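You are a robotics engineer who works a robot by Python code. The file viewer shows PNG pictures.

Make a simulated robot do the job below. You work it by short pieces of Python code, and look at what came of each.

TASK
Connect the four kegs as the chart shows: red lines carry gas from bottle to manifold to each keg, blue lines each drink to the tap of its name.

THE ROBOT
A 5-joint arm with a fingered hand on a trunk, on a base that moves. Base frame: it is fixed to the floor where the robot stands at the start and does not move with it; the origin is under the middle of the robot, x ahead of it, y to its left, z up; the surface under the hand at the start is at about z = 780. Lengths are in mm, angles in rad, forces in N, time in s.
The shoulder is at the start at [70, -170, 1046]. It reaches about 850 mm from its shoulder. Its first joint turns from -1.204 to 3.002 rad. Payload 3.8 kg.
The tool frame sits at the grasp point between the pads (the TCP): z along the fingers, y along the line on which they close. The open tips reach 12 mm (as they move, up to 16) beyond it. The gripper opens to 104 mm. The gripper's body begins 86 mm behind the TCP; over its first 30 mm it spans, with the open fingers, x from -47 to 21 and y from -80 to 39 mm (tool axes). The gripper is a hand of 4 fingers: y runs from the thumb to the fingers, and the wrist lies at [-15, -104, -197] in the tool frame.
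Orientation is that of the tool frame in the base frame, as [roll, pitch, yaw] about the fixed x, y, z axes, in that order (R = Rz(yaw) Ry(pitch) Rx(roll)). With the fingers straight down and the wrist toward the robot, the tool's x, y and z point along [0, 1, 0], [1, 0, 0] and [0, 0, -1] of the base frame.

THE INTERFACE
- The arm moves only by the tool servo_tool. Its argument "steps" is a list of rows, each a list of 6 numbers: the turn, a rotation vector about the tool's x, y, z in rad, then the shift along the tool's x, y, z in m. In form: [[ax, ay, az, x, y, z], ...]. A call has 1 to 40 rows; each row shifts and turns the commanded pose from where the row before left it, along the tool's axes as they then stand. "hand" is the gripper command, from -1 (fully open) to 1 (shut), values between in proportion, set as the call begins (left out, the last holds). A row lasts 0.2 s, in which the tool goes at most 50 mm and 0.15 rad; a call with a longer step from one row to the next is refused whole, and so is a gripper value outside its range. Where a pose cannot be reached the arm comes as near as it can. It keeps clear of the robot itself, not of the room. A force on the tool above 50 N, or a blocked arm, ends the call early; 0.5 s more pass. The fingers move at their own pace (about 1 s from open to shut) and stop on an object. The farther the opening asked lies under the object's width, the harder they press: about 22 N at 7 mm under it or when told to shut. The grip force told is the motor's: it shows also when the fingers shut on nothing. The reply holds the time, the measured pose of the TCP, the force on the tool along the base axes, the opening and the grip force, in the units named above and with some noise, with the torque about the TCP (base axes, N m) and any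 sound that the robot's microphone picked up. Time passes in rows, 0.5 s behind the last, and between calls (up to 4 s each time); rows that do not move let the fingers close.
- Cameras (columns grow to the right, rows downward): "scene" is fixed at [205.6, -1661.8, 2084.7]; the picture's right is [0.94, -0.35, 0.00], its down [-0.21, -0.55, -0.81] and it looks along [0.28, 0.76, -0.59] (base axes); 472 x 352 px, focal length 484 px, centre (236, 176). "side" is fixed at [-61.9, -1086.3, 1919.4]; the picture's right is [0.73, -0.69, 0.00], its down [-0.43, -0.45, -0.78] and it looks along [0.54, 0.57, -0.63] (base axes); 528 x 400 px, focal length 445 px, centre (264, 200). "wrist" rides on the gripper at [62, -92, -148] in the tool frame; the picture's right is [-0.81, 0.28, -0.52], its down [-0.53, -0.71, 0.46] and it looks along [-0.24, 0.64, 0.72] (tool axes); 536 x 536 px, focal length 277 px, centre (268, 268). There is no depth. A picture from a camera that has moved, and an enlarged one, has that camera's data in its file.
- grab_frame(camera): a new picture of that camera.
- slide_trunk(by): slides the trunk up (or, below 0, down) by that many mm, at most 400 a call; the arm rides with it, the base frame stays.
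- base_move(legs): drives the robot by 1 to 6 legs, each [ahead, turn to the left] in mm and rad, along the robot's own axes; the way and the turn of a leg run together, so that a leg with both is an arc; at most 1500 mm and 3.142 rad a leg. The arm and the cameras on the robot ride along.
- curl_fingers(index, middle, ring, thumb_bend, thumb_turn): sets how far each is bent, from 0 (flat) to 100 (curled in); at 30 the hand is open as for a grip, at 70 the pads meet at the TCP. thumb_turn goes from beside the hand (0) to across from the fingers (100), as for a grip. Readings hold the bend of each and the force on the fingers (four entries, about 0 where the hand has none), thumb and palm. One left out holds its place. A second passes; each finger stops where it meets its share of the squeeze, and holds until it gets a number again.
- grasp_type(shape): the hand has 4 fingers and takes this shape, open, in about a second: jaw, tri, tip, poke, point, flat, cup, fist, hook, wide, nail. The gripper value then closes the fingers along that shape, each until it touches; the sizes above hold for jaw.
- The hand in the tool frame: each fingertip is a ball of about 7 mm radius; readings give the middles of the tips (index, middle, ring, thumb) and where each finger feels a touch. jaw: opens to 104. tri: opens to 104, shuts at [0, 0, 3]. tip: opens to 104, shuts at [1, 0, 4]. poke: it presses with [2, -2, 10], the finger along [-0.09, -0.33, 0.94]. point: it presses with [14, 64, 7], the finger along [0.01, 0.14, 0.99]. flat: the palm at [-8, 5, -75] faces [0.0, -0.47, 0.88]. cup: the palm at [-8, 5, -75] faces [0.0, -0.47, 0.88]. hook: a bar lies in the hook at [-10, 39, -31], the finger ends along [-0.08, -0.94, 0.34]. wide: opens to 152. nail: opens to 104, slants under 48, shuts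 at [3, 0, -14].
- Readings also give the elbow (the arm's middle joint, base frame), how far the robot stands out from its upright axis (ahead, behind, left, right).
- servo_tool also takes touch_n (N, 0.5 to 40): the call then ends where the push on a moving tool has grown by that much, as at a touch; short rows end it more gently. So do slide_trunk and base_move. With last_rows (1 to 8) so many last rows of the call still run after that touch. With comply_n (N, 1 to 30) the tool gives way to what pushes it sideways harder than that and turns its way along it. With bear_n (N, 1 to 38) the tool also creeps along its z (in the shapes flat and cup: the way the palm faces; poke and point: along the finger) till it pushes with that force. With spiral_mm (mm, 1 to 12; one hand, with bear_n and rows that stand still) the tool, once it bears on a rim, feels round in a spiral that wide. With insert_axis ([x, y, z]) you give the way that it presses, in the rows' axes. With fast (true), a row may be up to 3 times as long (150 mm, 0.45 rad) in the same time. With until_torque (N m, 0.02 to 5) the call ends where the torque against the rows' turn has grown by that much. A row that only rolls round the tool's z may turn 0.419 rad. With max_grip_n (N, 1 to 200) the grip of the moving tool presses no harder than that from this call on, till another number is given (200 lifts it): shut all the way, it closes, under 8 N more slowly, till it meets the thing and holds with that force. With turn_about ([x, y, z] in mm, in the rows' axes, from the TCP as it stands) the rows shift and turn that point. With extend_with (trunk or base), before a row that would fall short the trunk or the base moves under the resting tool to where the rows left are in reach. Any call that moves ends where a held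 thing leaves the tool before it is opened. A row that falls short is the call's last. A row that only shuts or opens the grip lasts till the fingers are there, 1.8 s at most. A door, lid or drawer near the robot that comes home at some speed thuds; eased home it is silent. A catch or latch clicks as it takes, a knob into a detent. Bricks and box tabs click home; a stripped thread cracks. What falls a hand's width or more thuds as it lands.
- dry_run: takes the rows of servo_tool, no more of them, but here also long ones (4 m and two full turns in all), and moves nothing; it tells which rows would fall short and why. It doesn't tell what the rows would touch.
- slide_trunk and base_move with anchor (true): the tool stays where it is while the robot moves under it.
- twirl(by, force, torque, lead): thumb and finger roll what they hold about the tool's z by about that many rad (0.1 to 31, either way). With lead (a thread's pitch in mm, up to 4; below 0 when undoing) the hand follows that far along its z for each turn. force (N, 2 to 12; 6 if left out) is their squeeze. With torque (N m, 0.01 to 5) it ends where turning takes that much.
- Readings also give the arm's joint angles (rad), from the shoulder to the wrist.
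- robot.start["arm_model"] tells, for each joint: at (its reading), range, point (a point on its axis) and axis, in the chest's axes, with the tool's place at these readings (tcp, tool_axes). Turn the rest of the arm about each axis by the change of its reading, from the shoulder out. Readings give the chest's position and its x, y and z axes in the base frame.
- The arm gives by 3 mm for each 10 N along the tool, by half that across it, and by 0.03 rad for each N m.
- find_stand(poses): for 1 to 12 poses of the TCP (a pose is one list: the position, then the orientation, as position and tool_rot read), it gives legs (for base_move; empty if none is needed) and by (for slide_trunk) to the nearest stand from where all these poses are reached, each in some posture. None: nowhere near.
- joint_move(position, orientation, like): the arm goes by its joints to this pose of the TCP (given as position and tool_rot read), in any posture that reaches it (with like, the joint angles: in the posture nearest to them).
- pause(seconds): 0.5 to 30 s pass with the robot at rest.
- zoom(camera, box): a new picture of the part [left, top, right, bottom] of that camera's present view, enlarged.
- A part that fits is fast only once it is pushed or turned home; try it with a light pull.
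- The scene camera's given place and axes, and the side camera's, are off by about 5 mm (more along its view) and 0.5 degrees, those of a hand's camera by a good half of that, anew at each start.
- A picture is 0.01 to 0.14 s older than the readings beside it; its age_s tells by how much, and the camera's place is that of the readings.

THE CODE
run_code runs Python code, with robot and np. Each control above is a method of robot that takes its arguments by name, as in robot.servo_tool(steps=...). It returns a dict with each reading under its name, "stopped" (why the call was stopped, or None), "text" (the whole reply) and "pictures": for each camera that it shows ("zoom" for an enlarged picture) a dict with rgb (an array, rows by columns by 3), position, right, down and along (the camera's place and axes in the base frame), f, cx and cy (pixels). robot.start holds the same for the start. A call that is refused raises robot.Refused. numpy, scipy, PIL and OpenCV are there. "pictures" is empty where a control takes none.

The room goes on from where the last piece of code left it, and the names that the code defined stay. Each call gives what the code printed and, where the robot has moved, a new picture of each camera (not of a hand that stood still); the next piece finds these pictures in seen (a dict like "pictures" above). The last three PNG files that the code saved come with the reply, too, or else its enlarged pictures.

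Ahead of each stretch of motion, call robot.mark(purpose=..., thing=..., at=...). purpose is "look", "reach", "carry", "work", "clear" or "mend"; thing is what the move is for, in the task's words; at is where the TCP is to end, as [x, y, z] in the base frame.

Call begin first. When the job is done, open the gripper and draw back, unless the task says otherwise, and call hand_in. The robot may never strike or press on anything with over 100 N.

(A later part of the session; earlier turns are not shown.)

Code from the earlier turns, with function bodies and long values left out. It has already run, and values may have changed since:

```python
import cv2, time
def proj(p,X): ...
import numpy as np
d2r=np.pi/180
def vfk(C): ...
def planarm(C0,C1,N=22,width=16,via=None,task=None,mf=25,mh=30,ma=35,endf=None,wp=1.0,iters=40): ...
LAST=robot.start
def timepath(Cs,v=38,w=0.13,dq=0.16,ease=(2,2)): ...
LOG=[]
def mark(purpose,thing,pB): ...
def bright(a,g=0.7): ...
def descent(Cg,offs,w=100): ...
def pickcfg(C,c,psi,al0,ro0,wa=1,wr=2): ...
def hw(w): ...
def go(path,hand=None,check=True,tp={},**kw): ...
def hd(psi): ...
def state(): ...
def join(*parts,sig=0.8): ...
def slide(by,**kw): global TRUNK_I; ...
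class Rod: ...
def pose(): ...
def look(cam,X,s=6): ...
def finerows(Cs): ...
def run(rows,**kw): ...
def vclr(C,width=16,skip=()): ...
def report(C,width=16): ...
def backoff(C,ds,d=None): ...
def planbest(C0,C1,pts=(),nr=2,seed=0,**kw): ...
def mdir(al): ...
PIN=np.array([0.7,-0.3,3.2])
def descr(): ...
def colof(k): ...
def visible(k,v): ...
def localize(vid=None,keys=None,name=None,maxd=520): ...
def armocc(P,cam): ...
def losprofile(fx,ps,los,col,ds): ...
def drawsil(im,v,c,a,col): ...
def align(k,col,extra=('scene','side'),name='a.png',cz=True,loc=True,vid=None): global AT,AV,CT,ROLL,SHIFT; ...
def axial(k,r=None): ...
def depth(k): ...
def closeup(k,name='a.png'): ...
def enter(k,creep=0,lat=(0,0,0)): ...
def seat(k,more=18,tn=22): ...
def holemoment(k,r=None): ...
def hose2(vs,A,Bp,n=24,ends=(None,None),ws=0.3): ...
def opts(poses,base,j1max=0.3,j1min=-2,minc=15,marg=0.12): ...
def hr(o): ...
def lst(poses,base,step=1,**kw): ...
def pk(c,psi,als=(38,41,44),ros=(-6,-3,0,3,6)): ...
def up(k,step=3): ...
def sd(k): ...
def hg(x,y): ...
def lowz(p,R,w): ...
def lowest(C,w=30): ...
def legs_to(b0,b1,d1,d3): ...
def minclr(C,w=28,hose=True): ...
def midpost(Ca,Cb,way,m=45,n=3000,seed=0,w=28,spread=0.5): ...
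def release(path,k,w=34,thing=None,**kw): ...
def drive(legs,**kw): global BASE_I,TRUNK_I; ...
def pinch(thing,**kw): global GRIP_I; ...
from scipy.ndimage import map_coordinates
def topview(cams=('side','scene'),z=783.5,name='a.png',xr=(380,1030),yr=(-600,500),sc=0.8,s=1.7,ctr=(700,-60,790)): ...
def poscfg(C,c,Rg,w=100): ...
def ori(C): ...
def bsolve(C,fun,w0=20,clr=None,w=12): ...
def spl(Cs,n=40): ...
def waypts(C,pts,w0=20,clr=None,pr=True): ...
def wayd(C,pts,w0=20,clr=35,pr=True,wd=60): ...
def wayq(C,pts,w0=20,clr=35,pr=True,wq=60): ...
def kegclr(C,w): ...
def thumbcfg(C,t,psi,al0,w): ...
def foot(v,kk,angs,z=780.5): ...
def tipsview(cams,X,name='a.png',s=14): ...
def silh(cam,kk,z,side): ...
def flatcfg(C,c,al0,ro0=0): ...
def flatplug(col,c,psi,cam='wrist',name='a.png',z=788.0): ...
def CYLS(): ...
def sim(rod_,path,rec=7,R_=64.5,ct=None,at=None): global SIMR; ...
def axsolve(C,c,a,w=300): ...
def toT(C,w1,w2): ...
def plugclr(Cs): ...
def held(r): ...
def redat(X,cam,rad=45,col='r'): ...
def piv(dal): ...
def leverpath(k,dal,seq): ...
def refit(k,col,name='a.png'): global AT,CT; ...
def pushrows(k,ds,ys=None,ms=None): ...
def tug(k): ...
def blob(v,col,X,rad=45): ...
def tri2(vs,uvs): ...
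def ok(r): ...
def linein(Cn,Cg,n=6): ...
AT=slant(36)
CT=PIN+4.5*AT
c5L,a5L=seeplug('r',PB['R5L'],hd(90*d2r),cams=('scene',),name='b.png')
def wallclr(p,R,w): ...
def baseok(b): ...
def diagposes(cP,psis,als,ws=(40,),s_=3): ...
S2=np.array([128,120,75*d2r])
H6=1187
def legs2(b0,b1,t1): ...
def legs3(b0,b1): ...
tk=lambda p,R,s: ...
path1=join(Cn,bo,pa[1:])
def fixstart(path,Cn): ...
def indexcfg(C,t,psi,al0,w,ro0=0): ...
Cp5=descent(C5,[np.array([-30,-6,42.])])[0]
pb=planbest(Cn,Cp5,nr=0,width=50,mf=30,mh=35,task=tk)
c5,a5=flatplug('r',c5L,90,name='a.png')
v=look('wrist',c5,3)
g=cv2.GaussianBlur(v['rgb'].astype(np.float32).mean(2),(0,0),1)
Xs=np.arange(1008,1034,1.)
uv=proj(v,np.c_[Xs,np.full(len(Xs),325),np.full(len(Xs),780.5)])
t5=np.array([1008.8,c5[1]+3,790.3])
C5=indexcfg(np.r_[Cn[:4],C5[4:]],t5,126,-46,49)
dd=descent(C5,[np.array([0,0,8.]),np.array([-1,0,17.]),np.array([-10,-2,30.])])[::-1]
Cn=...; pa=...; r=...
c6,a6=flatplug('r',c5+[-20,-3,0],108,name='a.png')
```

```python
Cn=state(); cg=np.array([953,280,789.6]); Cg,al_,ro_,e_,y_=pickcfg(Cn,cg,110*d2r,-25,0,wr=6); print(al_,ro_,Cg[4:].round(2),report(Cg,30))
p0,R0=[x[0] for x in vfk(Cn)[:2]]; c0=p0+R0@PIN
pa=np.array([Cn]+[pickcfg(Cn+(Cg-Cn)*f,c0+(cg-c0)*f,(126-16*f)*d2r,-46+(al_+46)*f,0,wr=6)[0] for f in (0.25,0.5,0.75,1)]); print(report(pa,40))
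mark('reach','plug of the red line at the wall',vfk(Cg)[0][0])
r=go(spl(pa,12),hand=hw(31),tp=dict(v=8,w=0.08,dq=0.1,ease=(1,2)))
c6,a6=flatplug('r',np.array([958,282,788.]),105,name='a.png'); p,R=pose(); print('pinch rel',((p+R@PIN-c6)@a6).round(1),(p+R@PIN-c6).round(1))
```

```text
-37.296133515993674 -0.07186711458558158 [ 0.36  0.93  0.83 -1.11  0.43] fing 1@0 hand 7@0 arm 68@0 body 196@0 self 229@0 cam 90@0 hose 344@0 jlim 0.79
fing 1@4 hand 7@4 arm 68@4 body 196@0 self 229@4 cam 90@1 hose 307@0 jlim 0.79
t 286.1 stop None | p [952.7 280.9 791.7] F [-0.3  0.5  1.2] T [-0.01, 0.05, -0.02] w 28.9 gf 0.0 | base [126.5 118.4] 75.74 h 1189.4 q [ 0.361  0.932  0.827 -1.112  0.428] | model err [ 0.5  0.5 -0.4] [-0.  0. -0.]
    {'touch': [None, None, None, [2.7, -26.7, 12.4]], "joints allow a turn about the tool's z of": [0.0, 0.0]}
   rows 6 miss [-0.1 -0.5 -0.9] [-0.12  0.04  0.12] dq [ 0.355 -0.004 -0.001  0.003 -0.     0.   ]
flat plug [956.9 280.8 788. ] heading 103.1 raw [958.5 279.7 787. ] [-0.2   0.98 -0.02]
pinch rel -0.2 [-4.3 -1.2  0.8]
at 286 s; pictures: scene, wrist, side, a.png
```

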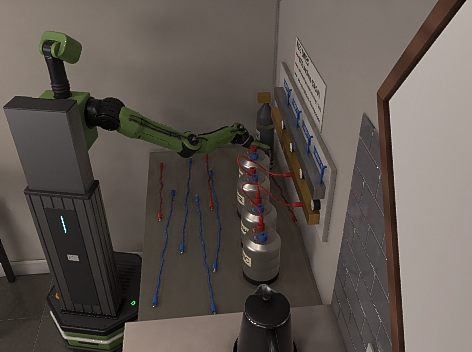

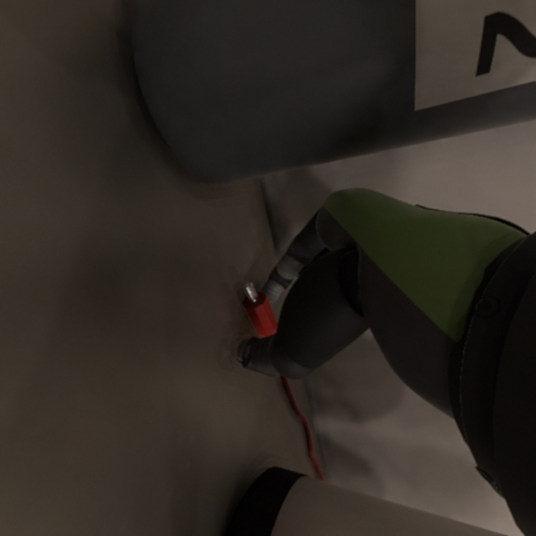

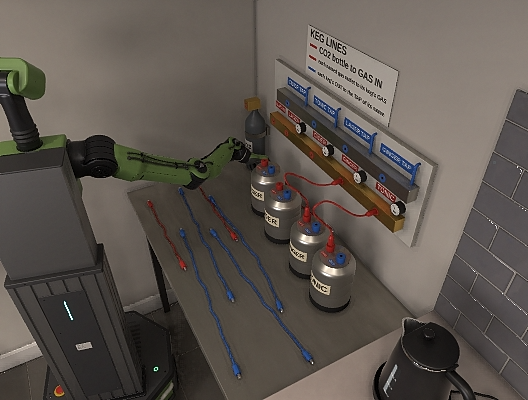

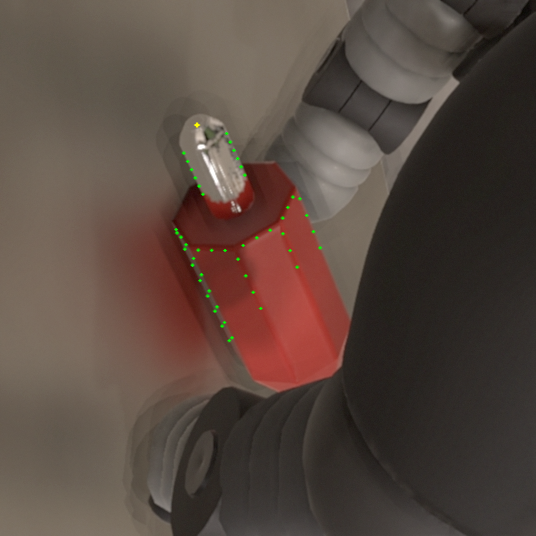

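```python
Cn=state(); pa=np.vstack([Cn,descent(Cn,[np.array([1.5,-2.5,0.3])]*3)])
r=run(finerows(pa)[:1]+[[0.]*6]*2,hand=1.0,max_grip_n=7); GRIP_I=len(LOG)-1
Cn=state(); C=Cn; Wd=[C]
for c_,al0 in [((925,288,789.5),-33),((893,303,789.5),-22),((862,325,789.5),-6),((840,348,789.5),12),((828,366,789.3),28),((822,380,789.2),42)]:
    C=flatcfg(C,np.array(c_,float),al0); Wd.append(C); print(c_,ori(C),C[4:].round(2),report(C,12))
```

```text
t 287.1 stop None | p [954.2 278.6 793.4] F [1.2 0.1 0.4] T [-0.01, -0.02, 0.02] w 8.3 gf 7.0 | base [126.6 118.5] 75.74 h 1189.3 q [ 0.363  0.935  0.82  -1.107  0.426] | model err [-0.1  0.1  0.5] [ 0.001 -0.002  0.001]
    {'mean force': [-0.08, 0.18, 0.1], 'touch': [[1.5, 7.6, 4.3], None, None, [0.5, -8.7, 3.4]], "joints allow a turn about the tool's z of": [0.0, 0.0]}
(925, 288, 789.5) psi 99 al -33 ro 0 [ 0.38  0.91  0.88 -1.29  0.59] fing 1@0 hand 8@0 arm 70@0 body 196@0 self 227@0 cam 90@0 hose 351@0 jlim 0.72
(893, 303, 789.5) psi 74 al -22 ro -0 [ 0.5   0.87  0.82 -1.5   0.96] fing 1@0 hand 22@0 arm 59@0 body 196@0 self 225@0 cam 90@0 hose 372@0 jlim 0.50
(862, 325, 789.5) psi 32 al -6 ro -0 [ 0.64  0.82  0.7  -1.73  1.66] fing 1@0 hand 26@0 arm 31@0 body 196@0 self 223@0 cam 90@0 hose 398@0 jlim 0.27
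(840, 348, 789.5) psi 7 al 12 ro -0 [ 0.57  0.76  0.88 -1.88  2.28] fing 1@0 hand 28@0 arm 3@0 body 196@0 self 214@0 cam 90@0 hose 410@0 jlim 0.12
(828, 366, 789.3) psi 26 al 28 ro 0 [ 0.18  0.8   1.4  -1.74  2.38] fing 1@0 hand 31@0 arm 42@0 body 196@0 self 212@0 cam 90@0 hose 364@0 jlim 0.26
(822, 380, 789.2) psi 52 al 42 ro 0 [-0.23  0.97  1.65 -1.26  2.56] fing 1@0 hand 39@0 arm 92@0 body 196@0 self 231@0 cam 90@0 hose 280@0 jlim 0.45
at 287 s; pictures: scene, wrist, side
```

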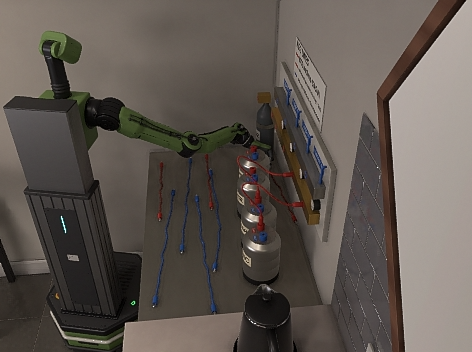

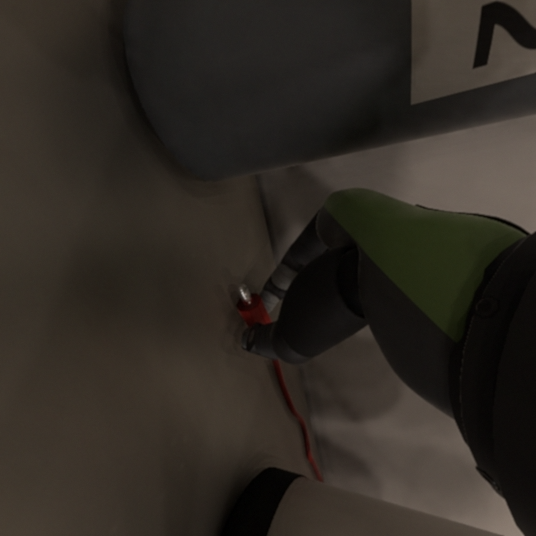

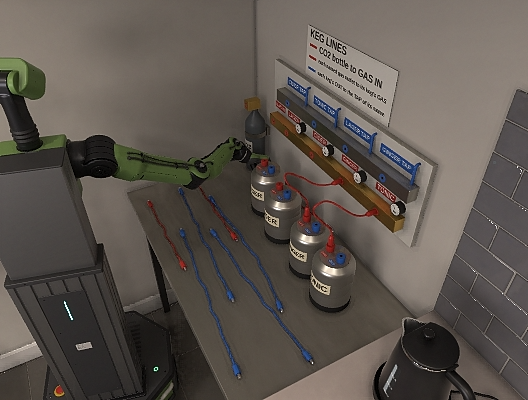

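```python
import time,inspect
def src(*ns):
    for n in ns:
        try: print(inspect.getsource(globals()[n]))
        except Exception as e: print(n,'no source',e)
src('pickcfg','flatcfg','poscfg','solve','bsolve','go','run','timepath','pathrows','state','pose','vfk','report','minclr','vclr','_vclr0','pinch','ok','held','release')
```

```text
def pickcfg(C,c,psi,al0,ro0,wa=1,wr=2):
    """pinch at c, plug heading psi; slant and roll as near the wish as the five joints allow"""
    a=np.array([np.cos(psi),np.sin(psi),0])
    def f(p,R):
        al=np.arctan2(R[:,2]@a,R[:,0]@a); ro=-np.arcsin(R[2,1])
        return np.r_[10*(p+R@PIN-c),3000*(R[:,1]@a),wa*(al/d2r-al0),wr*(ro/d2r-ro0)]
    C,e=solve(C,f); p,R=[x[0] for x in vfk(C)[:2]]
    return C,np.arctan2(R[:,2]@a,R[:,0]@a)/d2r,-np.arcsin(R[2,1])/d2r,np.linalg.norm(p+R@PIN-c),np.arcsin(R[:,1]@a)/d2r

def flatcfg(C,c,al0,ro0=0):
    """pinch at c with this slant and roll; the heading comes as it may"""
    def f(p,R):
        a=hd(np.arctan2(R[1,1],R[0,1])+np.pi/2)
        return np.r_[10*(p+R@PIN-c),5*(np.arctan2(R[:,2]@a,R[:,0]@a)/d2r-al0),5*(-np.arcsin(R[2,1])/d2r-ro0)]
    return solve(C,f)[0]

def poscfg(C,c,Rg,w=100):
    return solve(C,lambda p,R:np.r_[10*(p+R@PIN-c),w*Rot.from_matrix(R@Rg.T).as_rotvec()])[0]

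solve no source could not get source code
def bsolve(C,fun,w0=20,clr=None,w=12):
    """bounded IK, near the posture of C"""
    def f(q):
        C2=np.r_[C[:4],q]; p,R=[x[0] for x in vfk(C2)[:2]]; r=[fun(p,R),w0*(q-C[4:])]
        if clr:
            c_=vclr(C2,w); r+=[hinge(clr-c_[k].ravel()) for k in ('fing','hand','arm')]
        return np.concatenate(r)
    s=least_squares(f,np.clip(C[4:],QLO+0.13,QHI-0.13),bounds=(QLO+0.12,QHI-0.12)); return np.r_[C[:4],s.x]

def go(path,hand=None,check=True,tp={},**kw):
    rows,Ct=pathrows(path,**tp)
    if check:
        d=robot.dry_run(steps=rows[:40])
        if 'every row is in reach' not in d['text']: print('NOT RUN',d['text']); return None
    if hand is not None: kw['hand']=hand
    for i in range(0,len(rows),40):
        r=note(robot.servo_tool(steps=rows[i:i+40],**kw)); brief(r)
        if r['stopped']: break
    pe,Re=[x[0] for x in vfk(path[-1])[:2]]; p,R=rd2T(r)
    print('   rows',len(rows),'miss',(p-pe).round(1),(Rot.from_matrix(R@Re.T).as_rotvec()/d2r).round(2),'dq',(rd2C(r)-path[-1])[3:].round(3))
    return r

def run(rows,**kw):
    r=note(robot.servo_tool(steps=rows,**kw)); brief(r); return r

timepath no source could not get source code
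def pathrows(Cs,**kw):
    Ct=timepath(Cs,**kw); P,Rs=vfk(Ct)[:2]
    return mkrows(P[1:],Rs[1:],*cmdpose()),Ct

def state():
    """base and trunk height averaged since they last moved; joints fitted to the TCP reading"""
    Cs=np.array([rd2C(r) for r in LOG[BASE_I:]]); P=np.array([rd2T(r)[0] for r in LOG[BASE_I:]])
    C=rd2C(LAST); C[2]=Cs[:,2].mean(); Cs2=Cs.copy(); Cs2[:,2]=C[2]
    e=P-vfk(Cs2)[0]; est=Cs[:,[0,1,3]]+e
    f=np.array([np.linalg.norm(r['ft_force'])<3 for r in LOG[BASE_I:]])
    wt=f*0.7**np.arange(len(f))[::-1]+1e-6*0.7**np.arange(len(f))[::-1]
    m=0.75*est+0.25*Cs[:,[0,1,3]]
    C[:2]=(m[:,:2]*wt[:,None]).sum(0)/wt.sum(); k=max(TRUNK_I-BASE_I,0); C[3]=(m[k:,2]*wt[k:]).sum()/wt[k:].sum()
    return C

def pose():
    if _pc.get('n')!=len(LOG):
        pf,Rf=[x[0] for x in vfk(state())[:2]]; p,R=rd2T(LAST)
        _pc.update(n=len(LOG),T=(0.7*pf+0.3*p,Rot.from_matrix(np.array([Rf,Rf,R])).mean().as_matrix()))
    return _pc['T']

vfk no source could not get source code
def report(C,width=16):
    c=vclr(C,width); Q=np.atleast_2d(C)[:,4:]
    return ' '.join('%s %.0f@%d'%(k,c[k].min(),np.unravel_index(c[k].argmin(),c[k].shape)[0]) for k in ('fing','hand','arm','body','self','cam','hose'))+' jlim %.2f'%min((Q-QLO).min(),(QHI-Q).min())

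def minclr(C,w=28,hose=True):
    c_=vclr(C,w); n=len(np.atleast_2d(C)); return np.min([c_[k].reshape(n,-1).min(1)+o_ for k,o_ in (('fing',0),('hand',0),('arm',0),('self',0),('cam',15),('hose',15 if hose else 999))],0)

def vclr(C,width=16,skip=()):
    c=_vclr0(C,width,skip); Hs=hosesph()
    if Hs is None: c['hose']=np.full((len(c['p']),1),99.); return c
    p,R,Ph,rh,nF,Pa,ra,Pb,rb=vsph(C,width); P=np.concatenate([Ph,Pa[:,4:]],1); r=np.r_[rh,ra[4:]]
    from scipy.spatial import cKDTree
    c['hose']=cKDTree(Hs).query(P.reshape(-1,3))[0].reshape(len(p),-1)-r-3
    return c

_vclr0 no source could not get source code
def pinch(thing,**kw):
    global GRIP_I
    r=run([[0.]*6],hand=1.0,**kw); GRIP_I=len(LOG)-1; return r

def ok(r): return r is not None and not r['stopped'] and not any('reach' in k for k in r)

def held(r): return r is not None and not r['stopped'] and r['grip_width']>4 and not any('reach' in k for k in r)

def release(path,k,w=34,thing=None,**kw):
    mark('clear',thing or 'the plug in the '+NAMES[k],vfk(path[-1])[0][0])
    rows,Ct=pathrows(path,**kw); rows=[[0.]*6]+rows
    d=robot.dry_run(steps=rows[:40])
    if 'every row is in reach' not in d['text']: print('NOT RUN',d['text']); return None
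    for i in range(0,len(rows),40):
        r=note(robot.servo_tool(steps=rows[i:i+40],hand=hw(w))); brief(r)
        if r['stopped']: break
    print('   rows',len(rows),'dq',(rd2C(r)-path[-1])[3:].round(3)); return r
at 287 s; pictures: none, as the robot has not moved
```

```python
for c_ in ('scene','side','wrist'):
    pass
v1=look('scene',np.array([800,100,900.]),s=2.2) if False else None
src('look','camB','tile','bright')
topview(name='top.png')
a=robot.zoom(camera='side',box=[0,0,528,400])['pictures']['zoom']['rgb']; print(a.shape)
from PIL import Image
Image.fromarray(bright(a)).save('side.png')
a=robot.grab_frame(camera='wrist')['pictures']['wrist']['rgb']
Image.fromarray(bright(a)).resize((900,900)).save('wr.png')
print(state().round(3), report(state(),12)); print(CT,AT,PIN)
```

```text
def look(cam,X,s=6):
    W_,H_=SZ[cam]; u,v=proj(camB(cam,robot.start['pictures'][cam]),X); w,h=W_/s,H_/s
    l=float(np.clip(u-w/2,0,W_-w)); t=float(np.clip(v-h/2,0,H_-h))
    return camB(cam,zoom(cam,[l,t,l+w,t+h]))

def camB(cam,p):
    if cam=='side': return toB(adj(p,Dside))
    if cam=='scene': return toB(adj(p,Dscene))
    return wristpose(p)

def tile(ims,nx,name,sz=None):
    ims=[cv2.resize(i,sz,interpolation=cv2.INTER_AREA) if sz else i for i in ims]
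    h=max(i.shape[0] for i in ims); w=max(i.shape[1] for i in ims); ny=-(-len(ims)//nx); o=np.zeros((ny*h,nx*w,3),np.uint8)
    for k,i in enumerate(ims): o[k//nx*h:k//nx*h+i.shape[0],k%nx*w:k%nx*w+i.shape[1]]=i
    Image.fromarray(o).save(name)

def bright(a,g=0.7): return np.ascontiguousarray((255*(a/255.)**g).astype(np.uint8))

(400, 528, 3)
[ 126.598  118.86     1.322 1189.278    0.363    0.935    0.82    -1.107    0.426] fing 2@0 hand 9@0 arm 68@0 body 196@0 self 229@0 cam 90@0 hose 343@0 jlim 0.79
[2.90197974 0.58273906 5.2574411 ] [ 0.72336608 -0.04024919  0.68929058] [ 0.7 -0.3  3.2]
at 287 s; pictures: top.png, side.png, wr.png
```

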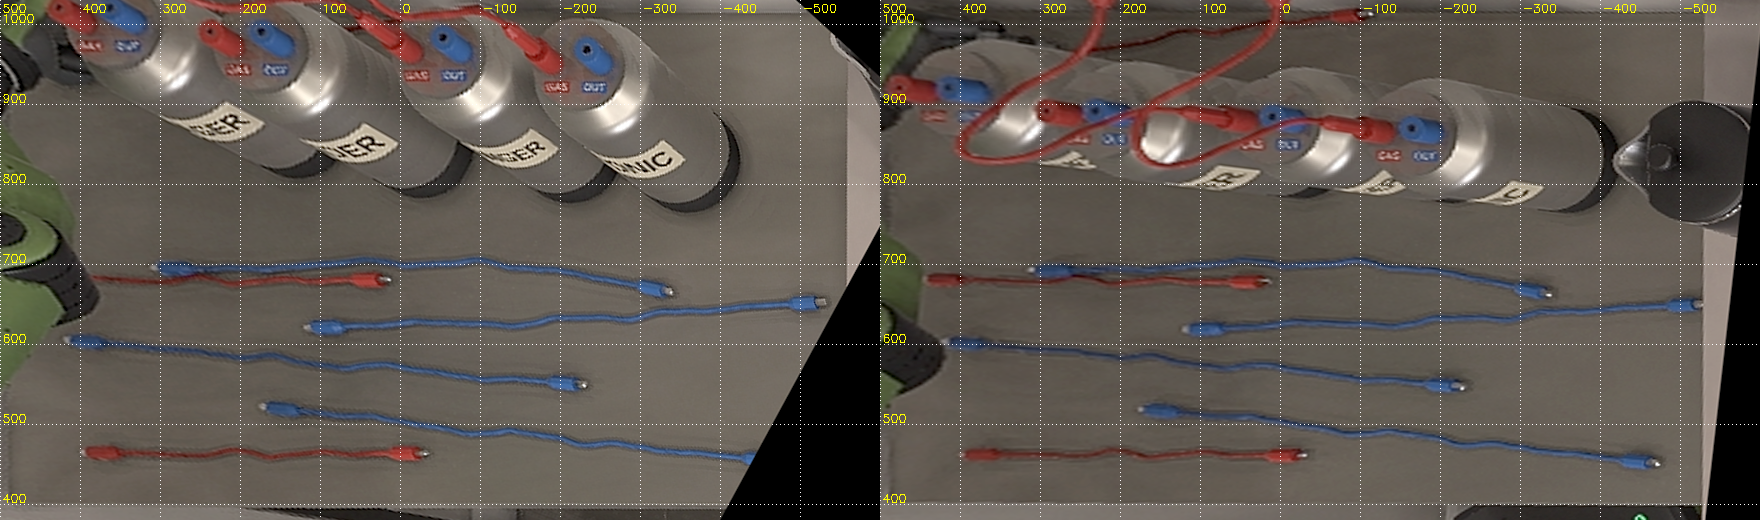

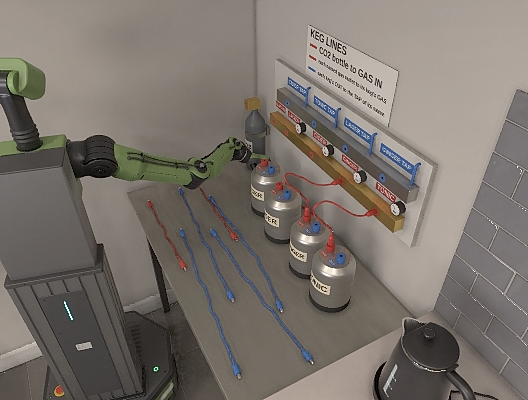

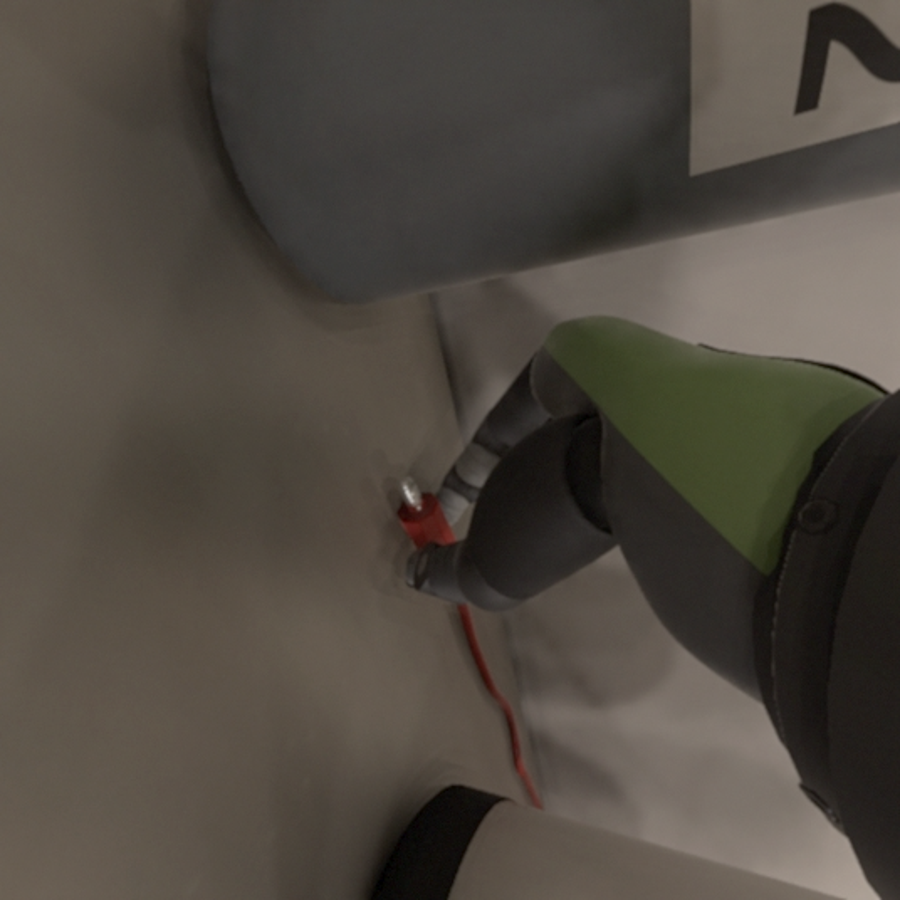

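```python
Cn=state(); p,R=pose(); c0=p+R@PIN; print(c0.round(1),ori(Cn))
def scanal(C,c,psi,als):
    out=[]
    for al in als:
        C,a_,ro,e,ey=pickcfg(C,np.array(c,float),psi*d2r,al,0,wa=10,wr=0.05); out.append((C,a_,ro,e))
    return out
for c,psi in (((954,277,790),110),((920,290,790),115),((880,320,790),115),((850,350,790),115),((820,380,790),110),((785,345,790),110)):
    print(c,psi)
    for C,a_,ro,e in scanal(Cn,c,psi,[-37,-25,-12,0,12,25,35,41]):
        print('    al %.0f ro %.0f e %.1f'%(a_,ro,e),C[4:].round(2),report(C,12))
```

```text
[954.4 277.4 790.1] psi 110 al -38 ro -0
(954, 277, 790) 110
    al -37 ro -2 e 0.0 [ 0.31  0.95  0.88 -1.1   0.49] fing 2@0 hand 11@0 arm 75@0 body 196@0 self 230@0 cam 90@0 hose 336@0 jlim 0.84
    al -25 ro -19 e 0.0 [-0.09  1.07  1.15 -0.94  1.08] fing -2@0 hand 37@0 arm 72@0 body 196@0 self 240@0 cam 90@0 hose 274@0 jlim 1.06
    al -12 ro -24 e 0.0 [-0.34  1.19  1.21 -0.7   1.49] fing -3@0 hand 20@0 arm 41@0 body 196@0 self 252@0 cam 90@0 hose 238@0 jlim 0.81
    al 0 ro -22 e 0.0 [-0.51  1.28  1.16 -0.43  1.8 ] fing -3@0 hand -12@0 arm 2@0 body 196@0 self 261@0 cam 90@0 hose 221@0 jlim 0.64
    al 12 ro -19 e 0.0 [-0.54  1.3   1.02 -0.11  1.96] fing -2@0 hand -46@0 arm -40@0 body 196@0 self 262@0 cam 90@0 hose 218@0 jlim 0.62
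    al 25 ro -18 e 0.0 [-0.39  1.2   0.79  0.25  1.94] fing -2@0 hand -78@0 arm -65@0 body 196@0 self 254@0 cam 90@0 hose 233@0 jlim 0.76
    al 35 ro -25 e 0.0 [-0.13  1.08  0.46  0.61  1.77] fing -4@0 hand -102@0 arm -75@0 body 196@0 self 241@0 cam 90@0 hose 257@0 jlim 0.43
    al 37 ro -30 e 1.5 [0.01 1.03 0.28 0.77 1.65] fing -4@0 hand -106@0 arm -64@0 body 196@0 self 236@0 cam 82@0 hose 258@0 jlim 0.25
(920, 290, 790) 115
    al -37 ro -8 e 0.0 [ 0.05  0.99  1.2  -1.17  0.7 ] fing 1@0 hand 21@0 arm 107@0 body 196@0 self 232@0 cam 90@0 hose 303@0 jlim 0.84
    al -25 ro -19 e 0.0 [-0.25  1.12  1.34 -0.98  1.18] fing -2@0 hand 44@0 arm 89@0 body 196@0 self 245@0 cam 90@0 hose 253@0 jlim 0.91
    al -12 ro -22 e 0.0 [-0.51  1.28  1.37 -0.72  1.63] fing -3@0 hand 34@0 arm 60@0 body 196@0 self 260@0 cam 90@0 hose 221@0 jlim 0.64
    al 0 ro -17 e 0.0 [-0.75  1.45  1.29 -0.4   2.04] fing -2@0 hand 3@0 arm 14@0 body 196@0 self 272@0 cam 90@0 hose 214@0 jlim 0.40
    al 12 ro -12 e 0.0 [-0.74  1.44  1.13 -0.06  2.15] fing -1@0 hand -31@0 arm -30@0 body 196@0 self 271@0 cam 90@0 hose 214@0 jlim 0.41
    al 25 ro -13 e 0.0 [-0.55  1.29  0.93  0.25  2.07] fing -1@0 hand -65@0 arm -58@0 body 196@0 self 261@0 cam 90@0 hose 218@0 jlim 0.60
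    al 35 ro -17 e 0.0 [-0.35  1.16  0.71  0.52  1.96] fing -2@0 hand -89@0 arm -72@0 body 196@0 self 250@0 cam 90@0 hose 239@0 jlim 0.67
    al 41 ro -26 e 0.0 [-0.11  1.04  0.42  0.81  1.76] fing -4@0 hand -98@0 arm -64@0 body 196@0 self 238@0 cam 79@0 hose 257@0 jlim 0.38
(880, 320, 790) 115
    al -37 ro -3 e 0.0 [ 0.12  0.92  1.29 -1.33  0.6 ] fing 2@0 hand 32@0 arm 84@0 body 196@0 self 225@0 cam 90@0 hose 326@0 jlim 0.68
    al -25 ro -17 e 0.0 [-0.18  1.06  1.46 -1.13  1.09] fing -2@0 hand 52@0 arm 103@0 body 196@0 self 239@0 cam 90@0 hose 268@0 jlim 0.88
    al -12 ro -22 e 0.0 [-0.45  1.23  1.51 -0.89  1.55] fing -3@0 hand 64@0 arm 100@0 body 196@0 self 256@0 cam 90@0 hose 228@0 jlim 0.70
    al 0 ro -18 e 0.0 [-0.77  1.48  1.46 -0.58  2.07] fing -2@0 hand 49@0 arm 64@0 body 196@0 self 273@0 cam 90@0 hose 216@0 jlim 0.39
    al 12 ro 7 e 0.0 [-1.16  1.81  1.08  0.19  2.72] fing 0@0 hand 17@0 arm 9@0 body 196@0 self 269@0 cam 90@0 hose 274@0 jlim -0.00
    al 25 ro -5 e 0.0 [-0.73  1.43  1.13  0.13  2.3 ] fing 1@0 hand -21@0 arm -27@0 body 196@0 self 271@0 cam 90@0 hose 214@0 jlim 0.43
    al 35 ro -7 e 0.0 [-0.56  1.29  0.99  0.33  2.22] fing 0@0 hand -45@0 arm -50@0 body 196@0 self 261@0 cam 90@0 hose 217@0 jlim 0.59
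    al 41 ro -9 e 0.0 [-0.46  1.21  0.89  0.47  2.17] fing -0@0 hand -57@0 arm -59@0 body 196@0 self 254@0 cam 90@0 hose 229@0 jlim 0.69
(850, 350, 790) 115
    al -37 ro 5 e 0.0 [ 0.27  0.83  1.25 -1.46  0.43] fing 0@0 hand 33@0 arm 41@0 body 196@0 self 216@0 cam 90@0 hose 364@0 jlim 0.55
    al -25 ro -13 e 0.0 [-0.07  0.97  1.51 -1.25  0.95] fing -1@0 hand 64@0 arm 105@0 body 196@0 self 229@0 cam 90@0 hose 297@0 jlim 0.75
    al -12 ro -21 e 0.0 [-0.33  1.12  1.59 -1.01  1.39] fing -3@0 hand 75@0 arm 103@0 body 196@0 self 246@0 cam 90@0 hose 246@0 jlim 0.82
    al 0 ro -20 e 0.0 [-0.56  1.31  1.58 -0.74  1.81] fing -3@0 hand 75@0 arm 104@0 body 196@0 self 263@0 cam 90@0 hose 217@0 jlim 0.59
    al 11 ro -11 e 2.2 [-0.84  1.57  1.46 -0.38  2.31] fing -2@0 hand 59@0 arm 60@0 body 196@0 self 276@0 cam 90@0 hose 224@0 jlim 0.31
    al 25 ro -4 e 0.0 [-0.77  1.49  1.28  0.    2.39] fing 1@0 hand 19@0 arm 10@0 body 196@0 self 274@0 cam 90@0 hose 216@0 jlim 0.38
    al 35 ro -4 e 0.0 [-0.63  1.34  1.16  0.19  2.31] fing 1@0 hand -4@0 arm -12@0 body 196@0 self 265@0 cam 90@0 hose 214@0 jlim 0.53
    al 41 ro -4 e 0.0 [-0.54  1.26  1.08  0.32  2.28] fing 1@0 hand -17@0 arm -26@0 body 196@0 self 259@0 cam 90@0 hose 219@0 jlim 0.61
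(820, 380, 790) 110
    al -35 ro 22 e 0.4 [ 0.59  0.73  0.93 -1.6   0.22] fing -3@0 hand -18@0 arm -16@0 body 196@0 self 211@0 cam 90@0 hose 423@0 jlim 0.40
    al -25 ro -5 e 0.0 [ 0.15  0.84  1.45 -1.45  0.78] fing 1@0 hand 17@0 arm 49@0 body 196@0 self 215@0 cam 90@0 hose 351@0 jlim 0.55
    al -12 ro -17 e 0.0 [-0.13  0.97  1.62 -1.22  1.2 ] fing -2@0 hand 55@0 arm 108@0 body 196@0 self 230@0 cam 90@0 hose 291@0 jlim 0.78
    al -0 ro -21 e 0.0 [-0.34  1.11  1.66 -0.98  1.57] fing -3@0 hand 75@0 arm 104@0 body 196@0 self 245@0 cam 90@0 hose 247@0 jlim 0.81
    al 12 ro -18 e 0.0 [-0.54  1.28  1.62 -0.7   1.95] fing -2@0 hand 73@0 arm 105@0 body 196@0 self 261@0 cam 90@0 hose 218@0 jlim 0.61
    al 25 ro -7 e 0.0 [-0.73  1.47  1.48 -0.3   2.39] fing 0@0 hand 65@0 arm 71@0 body 196@0 self 273@0 cam 90@0 hose 216@0 jlim 0.42
    al 35 ro -1 e 0.0 [-0.68  1.4   1.36 -0.05  2.45] fing 1@0 hand 45@0 arm 40@0 body 196@0 self 269@0 cam 90@0 hose 213@0 jlim 0.48
    al 41 ro 0 e 0.0 [-0.62  1.33  1.29  0.08  2.45] fing 2@0 hand 32@0 arm 25@0 body 196@0 self 264@0 cam 90@0 hose 214@0 jlim 0.54
(785, 345, 790) 110
    al -37 ro 8 e 0.0 [ 0.19  0.79  1.46 -1.7   0.53] fing -0@0 hand 24@0 arm 34@0 body 196@0 self 211@0 cam 90@0 hose 367@0 jlim 0.30
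    al -25 ro -10 e 0.0 [-0.09  0.91  1.7  -1.52  0.99] fing 0@0 hand 55@0 arm 93@0 body 196@0 self 224@0 cam 90@0 hose 306@0 jlim 0.49
    al -12 ro -18 e 0.0 [-0.36  1.08  1.81 -1.29  1.43] fing -2@0 hand 79@0 arm 111@0 body 196@0 self 242@0 cam 90@0 hose 249@0 jlim 0.70
    al 0 ro -19 e 0.0 [-0.64  1.33  1.83 -1.04  1.93] fing -2@0 hand 78@0 arm 111@0 body 196@0 self 265@0 cam 90@0 hose 212@0 jlim 0.51
    al 5 ro -16 e 2.9 [-0.85  1.55  1.81 -0.91  2.28] fing -4@0 hand 78@0 arm 117@0 body 196@0 self 276@0 cam 90@0 hose 220@0 jlim 0.30
    al 7 ro -15 e 7.8 [-0.84  1.54  1.78 -0.86  2.29] fing -7@0 hand 76@0 arm 116@0 body 196@0 self 276@0 cam 90@0 hose 219@0 jlim 0.31
    al 9 ro -14 e 12.3 [-0.84  1.53  1.76 -0.8   2.31] fing -9@0 hand 73@0 arm 115@0 body 196@0 self 276@0 cam 90@0 hose 219@0 jlim 0.31
    al 11 ro -12 e 15.7 [-0.84  1.53  1.74 -0.75  2.33] fing -12@0 hand 69@0 arm 114@0 body 196@0 self 275@0 cam 90@0 hose 218@0 jlim 0.31
at 287 s; pictures: none, as the robot has not moved
```

```python
Cp=scanal(Cn,(820,380,789),110,[-37,-25,-12,0,12,25,35,41])[-1][0]
for X in (760,790,820,850):
    for Y in (350,380,410):
        s='%d %d rev:'%(X,Y)
        for psi in (115,125,135):
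            C,a_,ro,e,ey=pickcfg(Cn,np.array([X,Y,790.]),psi*d2r,-35,0,wa=1,wr=1.0); c_=vclr(C,28)
            s+=' [%d al%.0f ro%.0f c%.0f]'%(psi,a_,ro,min(c_['hand'].min(),c_['arm'].min()))
        s+='  prop:'
        for psi in (110,120,130,140):
            C,a_,ro,e,ey=pickcfg(Cp,np.array([X,Y,789.]),psi*d2r,41,0); c_=vclr(C,28)
            s+=' [%d al%.0f ro%.0f e%.0f c%.0f]'%(psi,a_,ro,e,min(c_['hand'].min(),c_['arm'].min()))
        print(s)
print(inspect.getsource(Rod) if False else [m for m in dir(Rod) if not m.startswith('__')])
```

```text
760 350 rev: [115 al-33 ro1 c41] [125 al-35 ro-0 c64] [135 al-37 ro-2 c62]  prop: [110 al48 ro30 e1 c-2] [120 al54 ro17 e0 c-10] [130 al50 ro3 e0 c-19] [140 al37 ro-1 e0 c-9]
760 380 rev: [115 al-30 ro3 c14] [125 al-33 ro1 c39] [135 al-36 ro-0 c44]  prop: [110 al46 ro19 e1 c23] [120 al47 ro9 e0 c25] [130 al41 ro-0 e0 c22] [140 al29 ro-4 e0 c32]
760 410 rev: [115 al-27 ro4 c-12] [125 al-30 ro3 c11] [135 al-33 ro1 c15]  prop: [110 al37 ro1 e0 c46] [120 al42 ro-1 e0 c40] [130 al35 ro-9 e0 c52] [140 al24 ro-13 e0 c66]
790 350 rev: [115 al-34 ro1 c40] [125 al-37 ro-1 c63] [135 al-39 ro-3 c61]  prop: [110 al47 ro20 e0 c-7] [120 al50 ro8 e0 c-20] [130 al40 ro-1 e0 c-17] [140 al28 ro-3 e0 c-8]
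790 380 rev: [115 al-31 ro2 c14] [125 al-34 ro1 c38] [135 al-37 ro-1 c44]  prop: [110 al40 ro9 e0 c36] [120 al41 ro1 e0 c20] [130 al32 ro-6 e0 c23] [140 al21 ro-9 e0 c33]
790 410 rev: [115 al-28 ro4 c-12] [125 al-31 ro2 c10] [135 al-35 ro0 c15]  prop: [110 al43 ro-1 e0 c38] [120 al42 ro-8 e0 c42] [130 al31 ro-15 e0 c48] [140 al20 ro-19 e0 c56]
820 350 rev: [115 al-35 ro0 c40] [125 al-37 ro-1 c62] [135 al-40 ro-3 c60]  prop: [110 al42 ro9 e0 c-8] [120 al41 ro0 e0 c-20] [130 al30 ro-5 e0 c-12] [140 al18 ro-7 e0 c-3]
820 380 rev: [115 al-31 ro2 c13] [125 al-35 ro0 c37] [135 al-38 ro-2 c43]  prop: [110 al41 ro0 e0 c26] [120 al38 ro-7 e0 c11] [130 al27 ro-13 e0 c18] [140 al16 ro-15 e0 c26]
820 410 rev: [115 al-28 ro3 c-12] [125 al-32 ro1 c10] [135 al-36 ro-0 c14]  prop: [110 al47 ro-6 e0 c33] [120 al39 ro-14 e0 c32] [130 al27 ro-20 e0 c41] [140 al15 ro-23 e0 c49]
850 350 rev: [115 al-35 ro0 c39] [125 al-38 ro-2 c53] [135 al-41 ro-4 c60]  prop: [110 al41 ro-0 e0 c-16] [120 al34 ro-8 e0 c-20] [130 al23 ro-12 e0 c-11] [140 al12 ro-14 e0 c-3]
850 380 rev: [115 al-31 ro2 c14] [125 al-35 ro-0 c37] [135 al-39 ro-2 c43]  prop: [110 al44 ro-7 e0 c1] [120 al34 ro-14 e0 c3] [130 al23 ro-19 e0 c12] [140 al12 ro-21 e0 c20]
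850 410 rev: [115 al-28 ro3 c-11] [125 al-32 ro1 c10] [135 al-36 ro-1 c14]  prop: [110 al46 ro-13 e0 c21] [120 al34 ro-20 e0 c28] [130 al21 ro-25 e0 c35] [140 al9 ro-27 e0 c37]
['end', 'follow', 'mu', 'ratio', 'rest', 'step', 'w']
at 287 s; pictures: none, as the robot has not moved
```

```python
Cn=state(); p,R=[x[0] for x in vfk(Cn)[:2]]; c0=p+R@PIN
wp=[((935,283,792.5),114),((900,302,792.5),120),((860,328,792.5),123),((818,358,792.5),125),((790,379,791.5),125),((777,388,790),125)]
Cs=[Cn]
for c,psi in wp:
    C,a_,ro,e,ey=pickcfg(Cs[-1],np.array(c,float),psi*d2r,-37,0,wa=1,wr=1.5); Cs.append(C); print(c,psi,'al %.0f ro %.1f'%(a_,ro),C[4:].round(2),report(C,12))
drag=spl(Cs,30); print(report(drag,12))
cE=np.array([777,388,789.])
sw=[drag[-1]]+list(backoff(drag[-1],[8,20],d=-vfk(drag[-1])[1][0][:,2]+np.array([0,0,1.])))
Cg,a_,ro,e,ey=pickcfg(Cp,cE,125*d2r,41,0); print(Cg[4:].round(2),a_,ro,report(Cg,28))
Ch=backoff(Cg,[45])[0]; print(Ch[4:].round(2),report(Ch,28))
mid=scanal(sw[-1],cE+[0,-5,45],125,[-25,-12,0,12,25])
for C,a_,ro,e in mid: print('al %.0f ro %.0f e %.1f'%(a_,ro,e),C[4:].round(2),report(C,30))
swing=join(np.array(sw),planarm(sw[-1],Ch,width=30)[0]); print(report(swing,30)); P_,R_=vfk(swing)[:2]; print(P_[::4].round(), len(timepath(swing)))
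```

```text
(935, 283, 792.5) 114 al -41 ro -0.6 [ 0.23  0.95  1.01 -1.18  0.46] fing 4@0 hand 7@0 arm 91@0 body 196@0 self 229@0 cam 90@0 hose 329@0 jlim 0.83
(900, 302, 792.5) 120 al -42 ro -1.1 [ 0.09  0.95  1.25 -1.25  0.5 ] fing 4@0 hand 24@0 arm 100@0 body 196@0 self 228@0 cam 90@0 hose 315@0 jlim 0.75
(860, 328, 792.5) 123 al -41 ro -0.8 [ 0.05  0.92  1.41 -1.34  0.52] fing 4@0 hand 49@0 arm 87@0 body 196@0 self 225@0 cam 90@0 hose 318@0 jlim 0.67
(818, 358, 792.5) 125 al -37 ro -0.1 [ 0.05  0.87  1.53 -1.42  0.51] fing 4@0 hand 56@0 arm 68@0 body 196@0 self 219@0 cam 90@0 hose 332@0 jlim 0.58
(790, 379, 791.5) 125 al -34 ro 0.7 [ 0.08  0.82  1.58 -1.48  0.51] fing 3@0 hand 38@0 arm 53@0 body 196@0 self 213@0 cam 90@0 hose 349@0 jlim 0.52
(777, 388, 790) 125 al -33 ro 1.0 [ 0.1   0.8   1.6  -1.5   0.51] fing 1@0 hand 31@0 arm 47@0 body 196@0 self 210@0 cam 90@0 hose 357@0 jlim 0.50
fing 1@29 hand 7@4 arm 47@29 body 196@0 self 210@29 cam 90@0 hose 315@13 jlim 0.50
[-0.63  1.33  1.31  0.23  2.26] 39.15032920539588 -2.171899570517389 fing -0@0 hand 44@0 arm 30@0 body 196@0 self 265@0 cam 90@0 hose 213@0 jlim 0.52
[-0.68  1.43  1.12  0.59  2.36] fing 35@0 hand -0@0 arm -27@0 body 196@0 self 271@0 cam 90@0 hose 215@0 jlim 0.47
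al -25 ro -15 e 0.0 [-0.18  1.02  1.86 -1.39  0.98] fing 40@0 hand 62@0 arm 105@0 body 196@0 self 236@0 cam 90@0 hose 274@0 jlim 0.62
al -12 ro -22 e 0.0 [-0.52  1.33  1.91 -1.12  1.57] fing 38@0 hand 84@0 arm 144@0 body 196@0 self 264@0 cam 90@0 hose 219@0 jlim 0.60
al -8 ro -21 e 2.8 [-0.73  1.56  1.9  -1.01  1.94] fing 36@0 hand 87@0 arm 148@0 body 196@0 self 276@0 cam 90@0 hose 226@0 jlim 0.42
al -6 ro -21 e 6.9 [-0.73  1.56  1.88 -0.98  1.96] fing 34@0 hand 86@0 arm 147@0 body 196@0 self 276@0 cam 90@0 hose 225@0 jlim 0.42
al -4 ro -20 e 11.9 [-0.73  1.56  1.86 -0.93  1.98] fing 31@0 hand 84@0 arm 146@0 body 196@0 self 276@0 cam 90@0 hose 225@0 jlim 0.42
fing 1@0 hand -0@58 arm -27@58 body 196@0 self 210@0 cam 90@58 hose 215@58 jlim 0.47
[[777. 389. 793.]
 [783. 397. 810.]
 [794. 406. 818.]
 [806. 414. 821.]
 [815. 422. 823.]
 [822. 429. 824.]
 [827. 433. 825.]
 [829. 436. 825.]
 [830. 436. 825.]
 [828. 432. 824.]
 [824. 425. 823.]
 [819. 415. 822.]
 [813. 402. 821.]
 [805. 387. 822.]
 [798. 371. 824.]] 18
at 287 s; pictures: none, as the robot has not moved
```

```python
mark('carry','the Lager gas line, out from behind the kegs',vfk(drag[-1])[0][0])
r=go(drag,tp=dict(v=26),touch_n=None) if False else go(drag,tp=dict(v=26))
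p,R=pose(); print((p+R@PIN).round(1),ori(state()))
topview(name='top.png')
c_,a_=flatplug('r',p+R@PIN+3*hd(125*d2r),125,'wrist',name='a.png',z=789.0); print(c_,np.degrees(np.arctan2(a_[1],a_[0])))
```

```text
t 289.9 stop None | p [777.3 388.1 794.5] F [ 0.2 -0.1  0.4] T [0.0, -0.05, 0.02] w 8.8 gf 7.8 | base [126.6 118.5] 75.74 h 1189.3 q [ 0.093  0.799  1.607 -1.503  0.515] | model err [ 0.2 -0.4  0.9] [-0.001 -0.    -0.   ]
    {'touch': [[1.2, 8.8, 3.7], None, None, [0.0, -7.5, 2.8]], "joints allow a turn about the tool's z of": [0.0, 0.0]}
   rows 11 miss [ 0.6 -1.1  1.4] [ 0.02 -0.16  0.07] dq [ 0.022 -0.003  0.002  0.003  0.002  0.002]
[777.5 387.3 790.9] psi 125 al -33 ro 1
flat plug [776.9 390.4 789. ] heading 120.0 raw [776.7 390.5 789.1] [-0.53  0.85  0.03]
[776.93454088 390.41228042 789.        ] 119.98285827891218
at 290 s; pictures: scene, wrist, side, top.png, a.png
```

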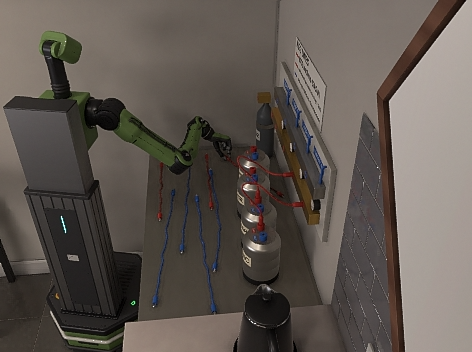

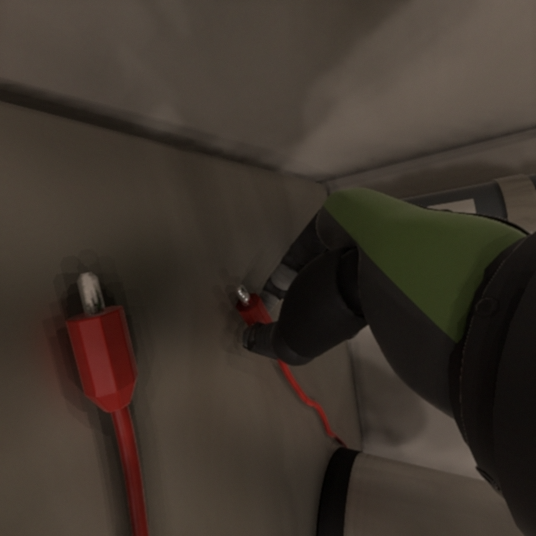

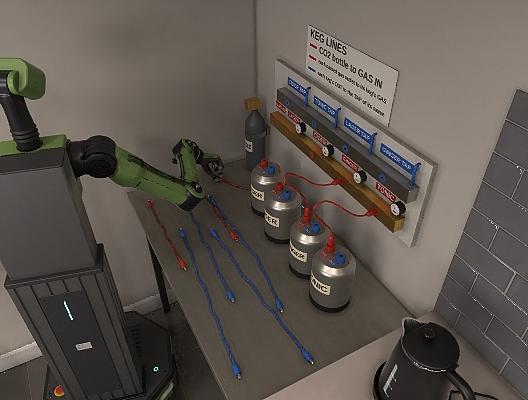

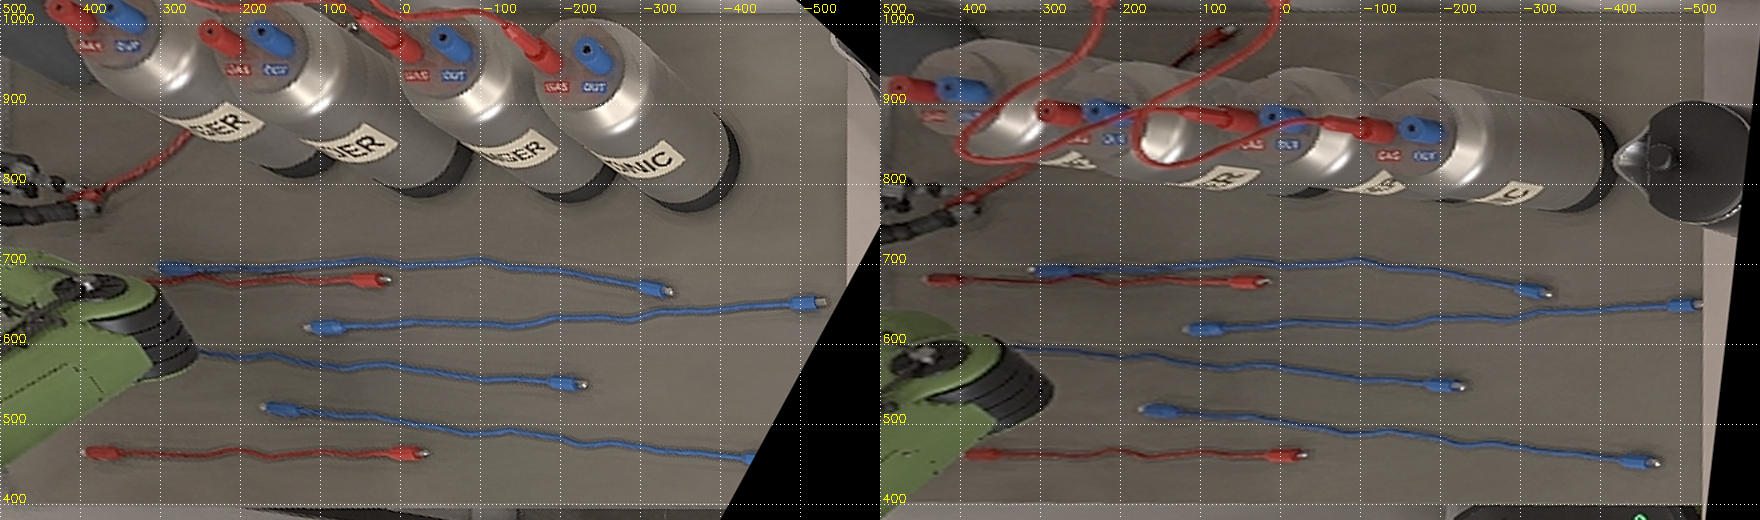

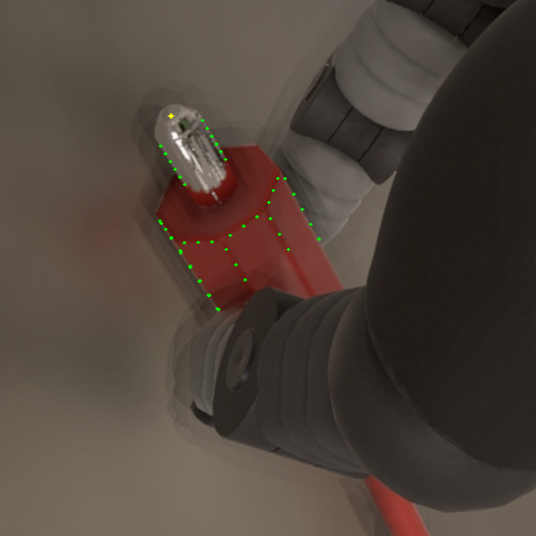

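```python
Cn=state(); Cp[:4]=Cn[:4]
cE=np.array([777,390.4,789.])-4*hd(122*d2r)
Cg,a_,ro,e,ey=pickcfg(Cp,cE,122*d2r,41,0); print(Cg[4:].round(2),a_,ro,report(Cg,28))
for dz in (10,20,30,40):
  for dxy in ((0,0),(8,-12),(8,0)):
    C=descent(Cg,[np.array([dxy[0]*dz/30,dxy[1]*dz/30,dz])*f for f in (0.3,0.6,1)])[-1]; print(dz,dxy,C[4:].round(2),ori(C),report(C,28))
```

```text
[-0.64  1.33  1.31  0.22  2.32] 40.93049911154781 -0.13605766400512678 fing 1@0 hand 41@0 arm 30@0 body 196@0 self 265@0 cam 90@0 hose 213@0 jlim 0.52
10 (0, 0) [-0.66  1.38  1.29  0.28  2.37] psi 124 al 41 ro 2 fing 10@0 hand 38@0 arm 22@0 body 196@0 self 268@0 cam 90@0 hose 213@0 jlim 0.49
10 (8, -12) [-0.66  1.38  1.27  0.31  2.37] psi 124 al 42 ro 2 fing 10@0 hand 33@0 arm 17@0 body 196@0 self 268@0 cam 90@0 hose 213@0 jlim 0.49
10 (8, 0) [-0.66  1.38  1.29  0.27  2.37] psi 123 al 41 ro 1 fing 11@0 hand 38@0 arm 22@0 body 196@0 self 268@0 cam 90@0 hose 213@0 jlim 0.49
20 (0, 0) [-0.68  1.41  1.27  0.35  2.41] psi 126 al 42 ro 3 fing 20@0 hand 34@0 arm 13@0 body 196@0 self 270@0 cam 90@0 hose 214@0 jlim 0.48
20 (8, -12) [-0.68  1.41  1.23  0.4   2.4 ] psi 126 al 43 ro 3 fing 20@0 hand 23@0 arm 3@0 body 196@0 self 270@0 cam 90@0 hose 214@0 jlim 0.47
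20 (8, 0) [-0.67  1.41  1.26  0.34  2.4 ] psi 125 al 42 ro 2 fing 20@0 hand 33@0 arm 13@0 body 196@0 self 270@0 cam 90@0 hose 214@0 jlim 0.48
30 (0, 0) [-0.68  1.44  1.23  0.43  2.43] psi 128 al 44 ro 4 fing 29@0 hand 30@0 arm 5@0 body 196@0 self 271@0 cam 90@0 hose 216@0 jlim 0.47
30 (8, -12) [-0.68  1.43  1.18  0.49  2.42] psi 128 al 44 ro 4 fing 29@0 hand 14@0 arm -10@0 body 196@0 self 271@0 cam 90@0 hose 215@0 jlim 0.47
30 (8, 0) [-0.67  1.43  1.23  0.4   2.43] psi 126 al 43 ro 3 fing 30@0 hand 28@0 arm 4@0 body 196@0 self 271@0 cam 90@0 hose 216@0 jlim 0.48
40 (0, 0) [-0.68  1.46  1.21  0.49  2.45] psi 130 al 45 ro 5 fing 39@0 hand 26@0 arm -2@0 body 196@0 self 272@0 cam 90@0 hose 217@0 jlim 0.47
40 (8, -12) [-0.68  1.44  1.14  0.57  2.44] psi 130 al 45 ro 5 fing 39@0 hand 6@0 arm -22@0 body 196@0 self 271@0 cam 90@0 hose 216@0 jlim 0.47
40 (8, 0) [-0.68  1.45  1.2   0.46  2.45] psi 128 al 44 ro 4 fing 40@0 hand 24@0 arm -3@0 body 196@0 self 272@0 cam 90@0 hose 217@0 jlim 0.48
at 290 s; pictures: none, as the robot has not moved
```

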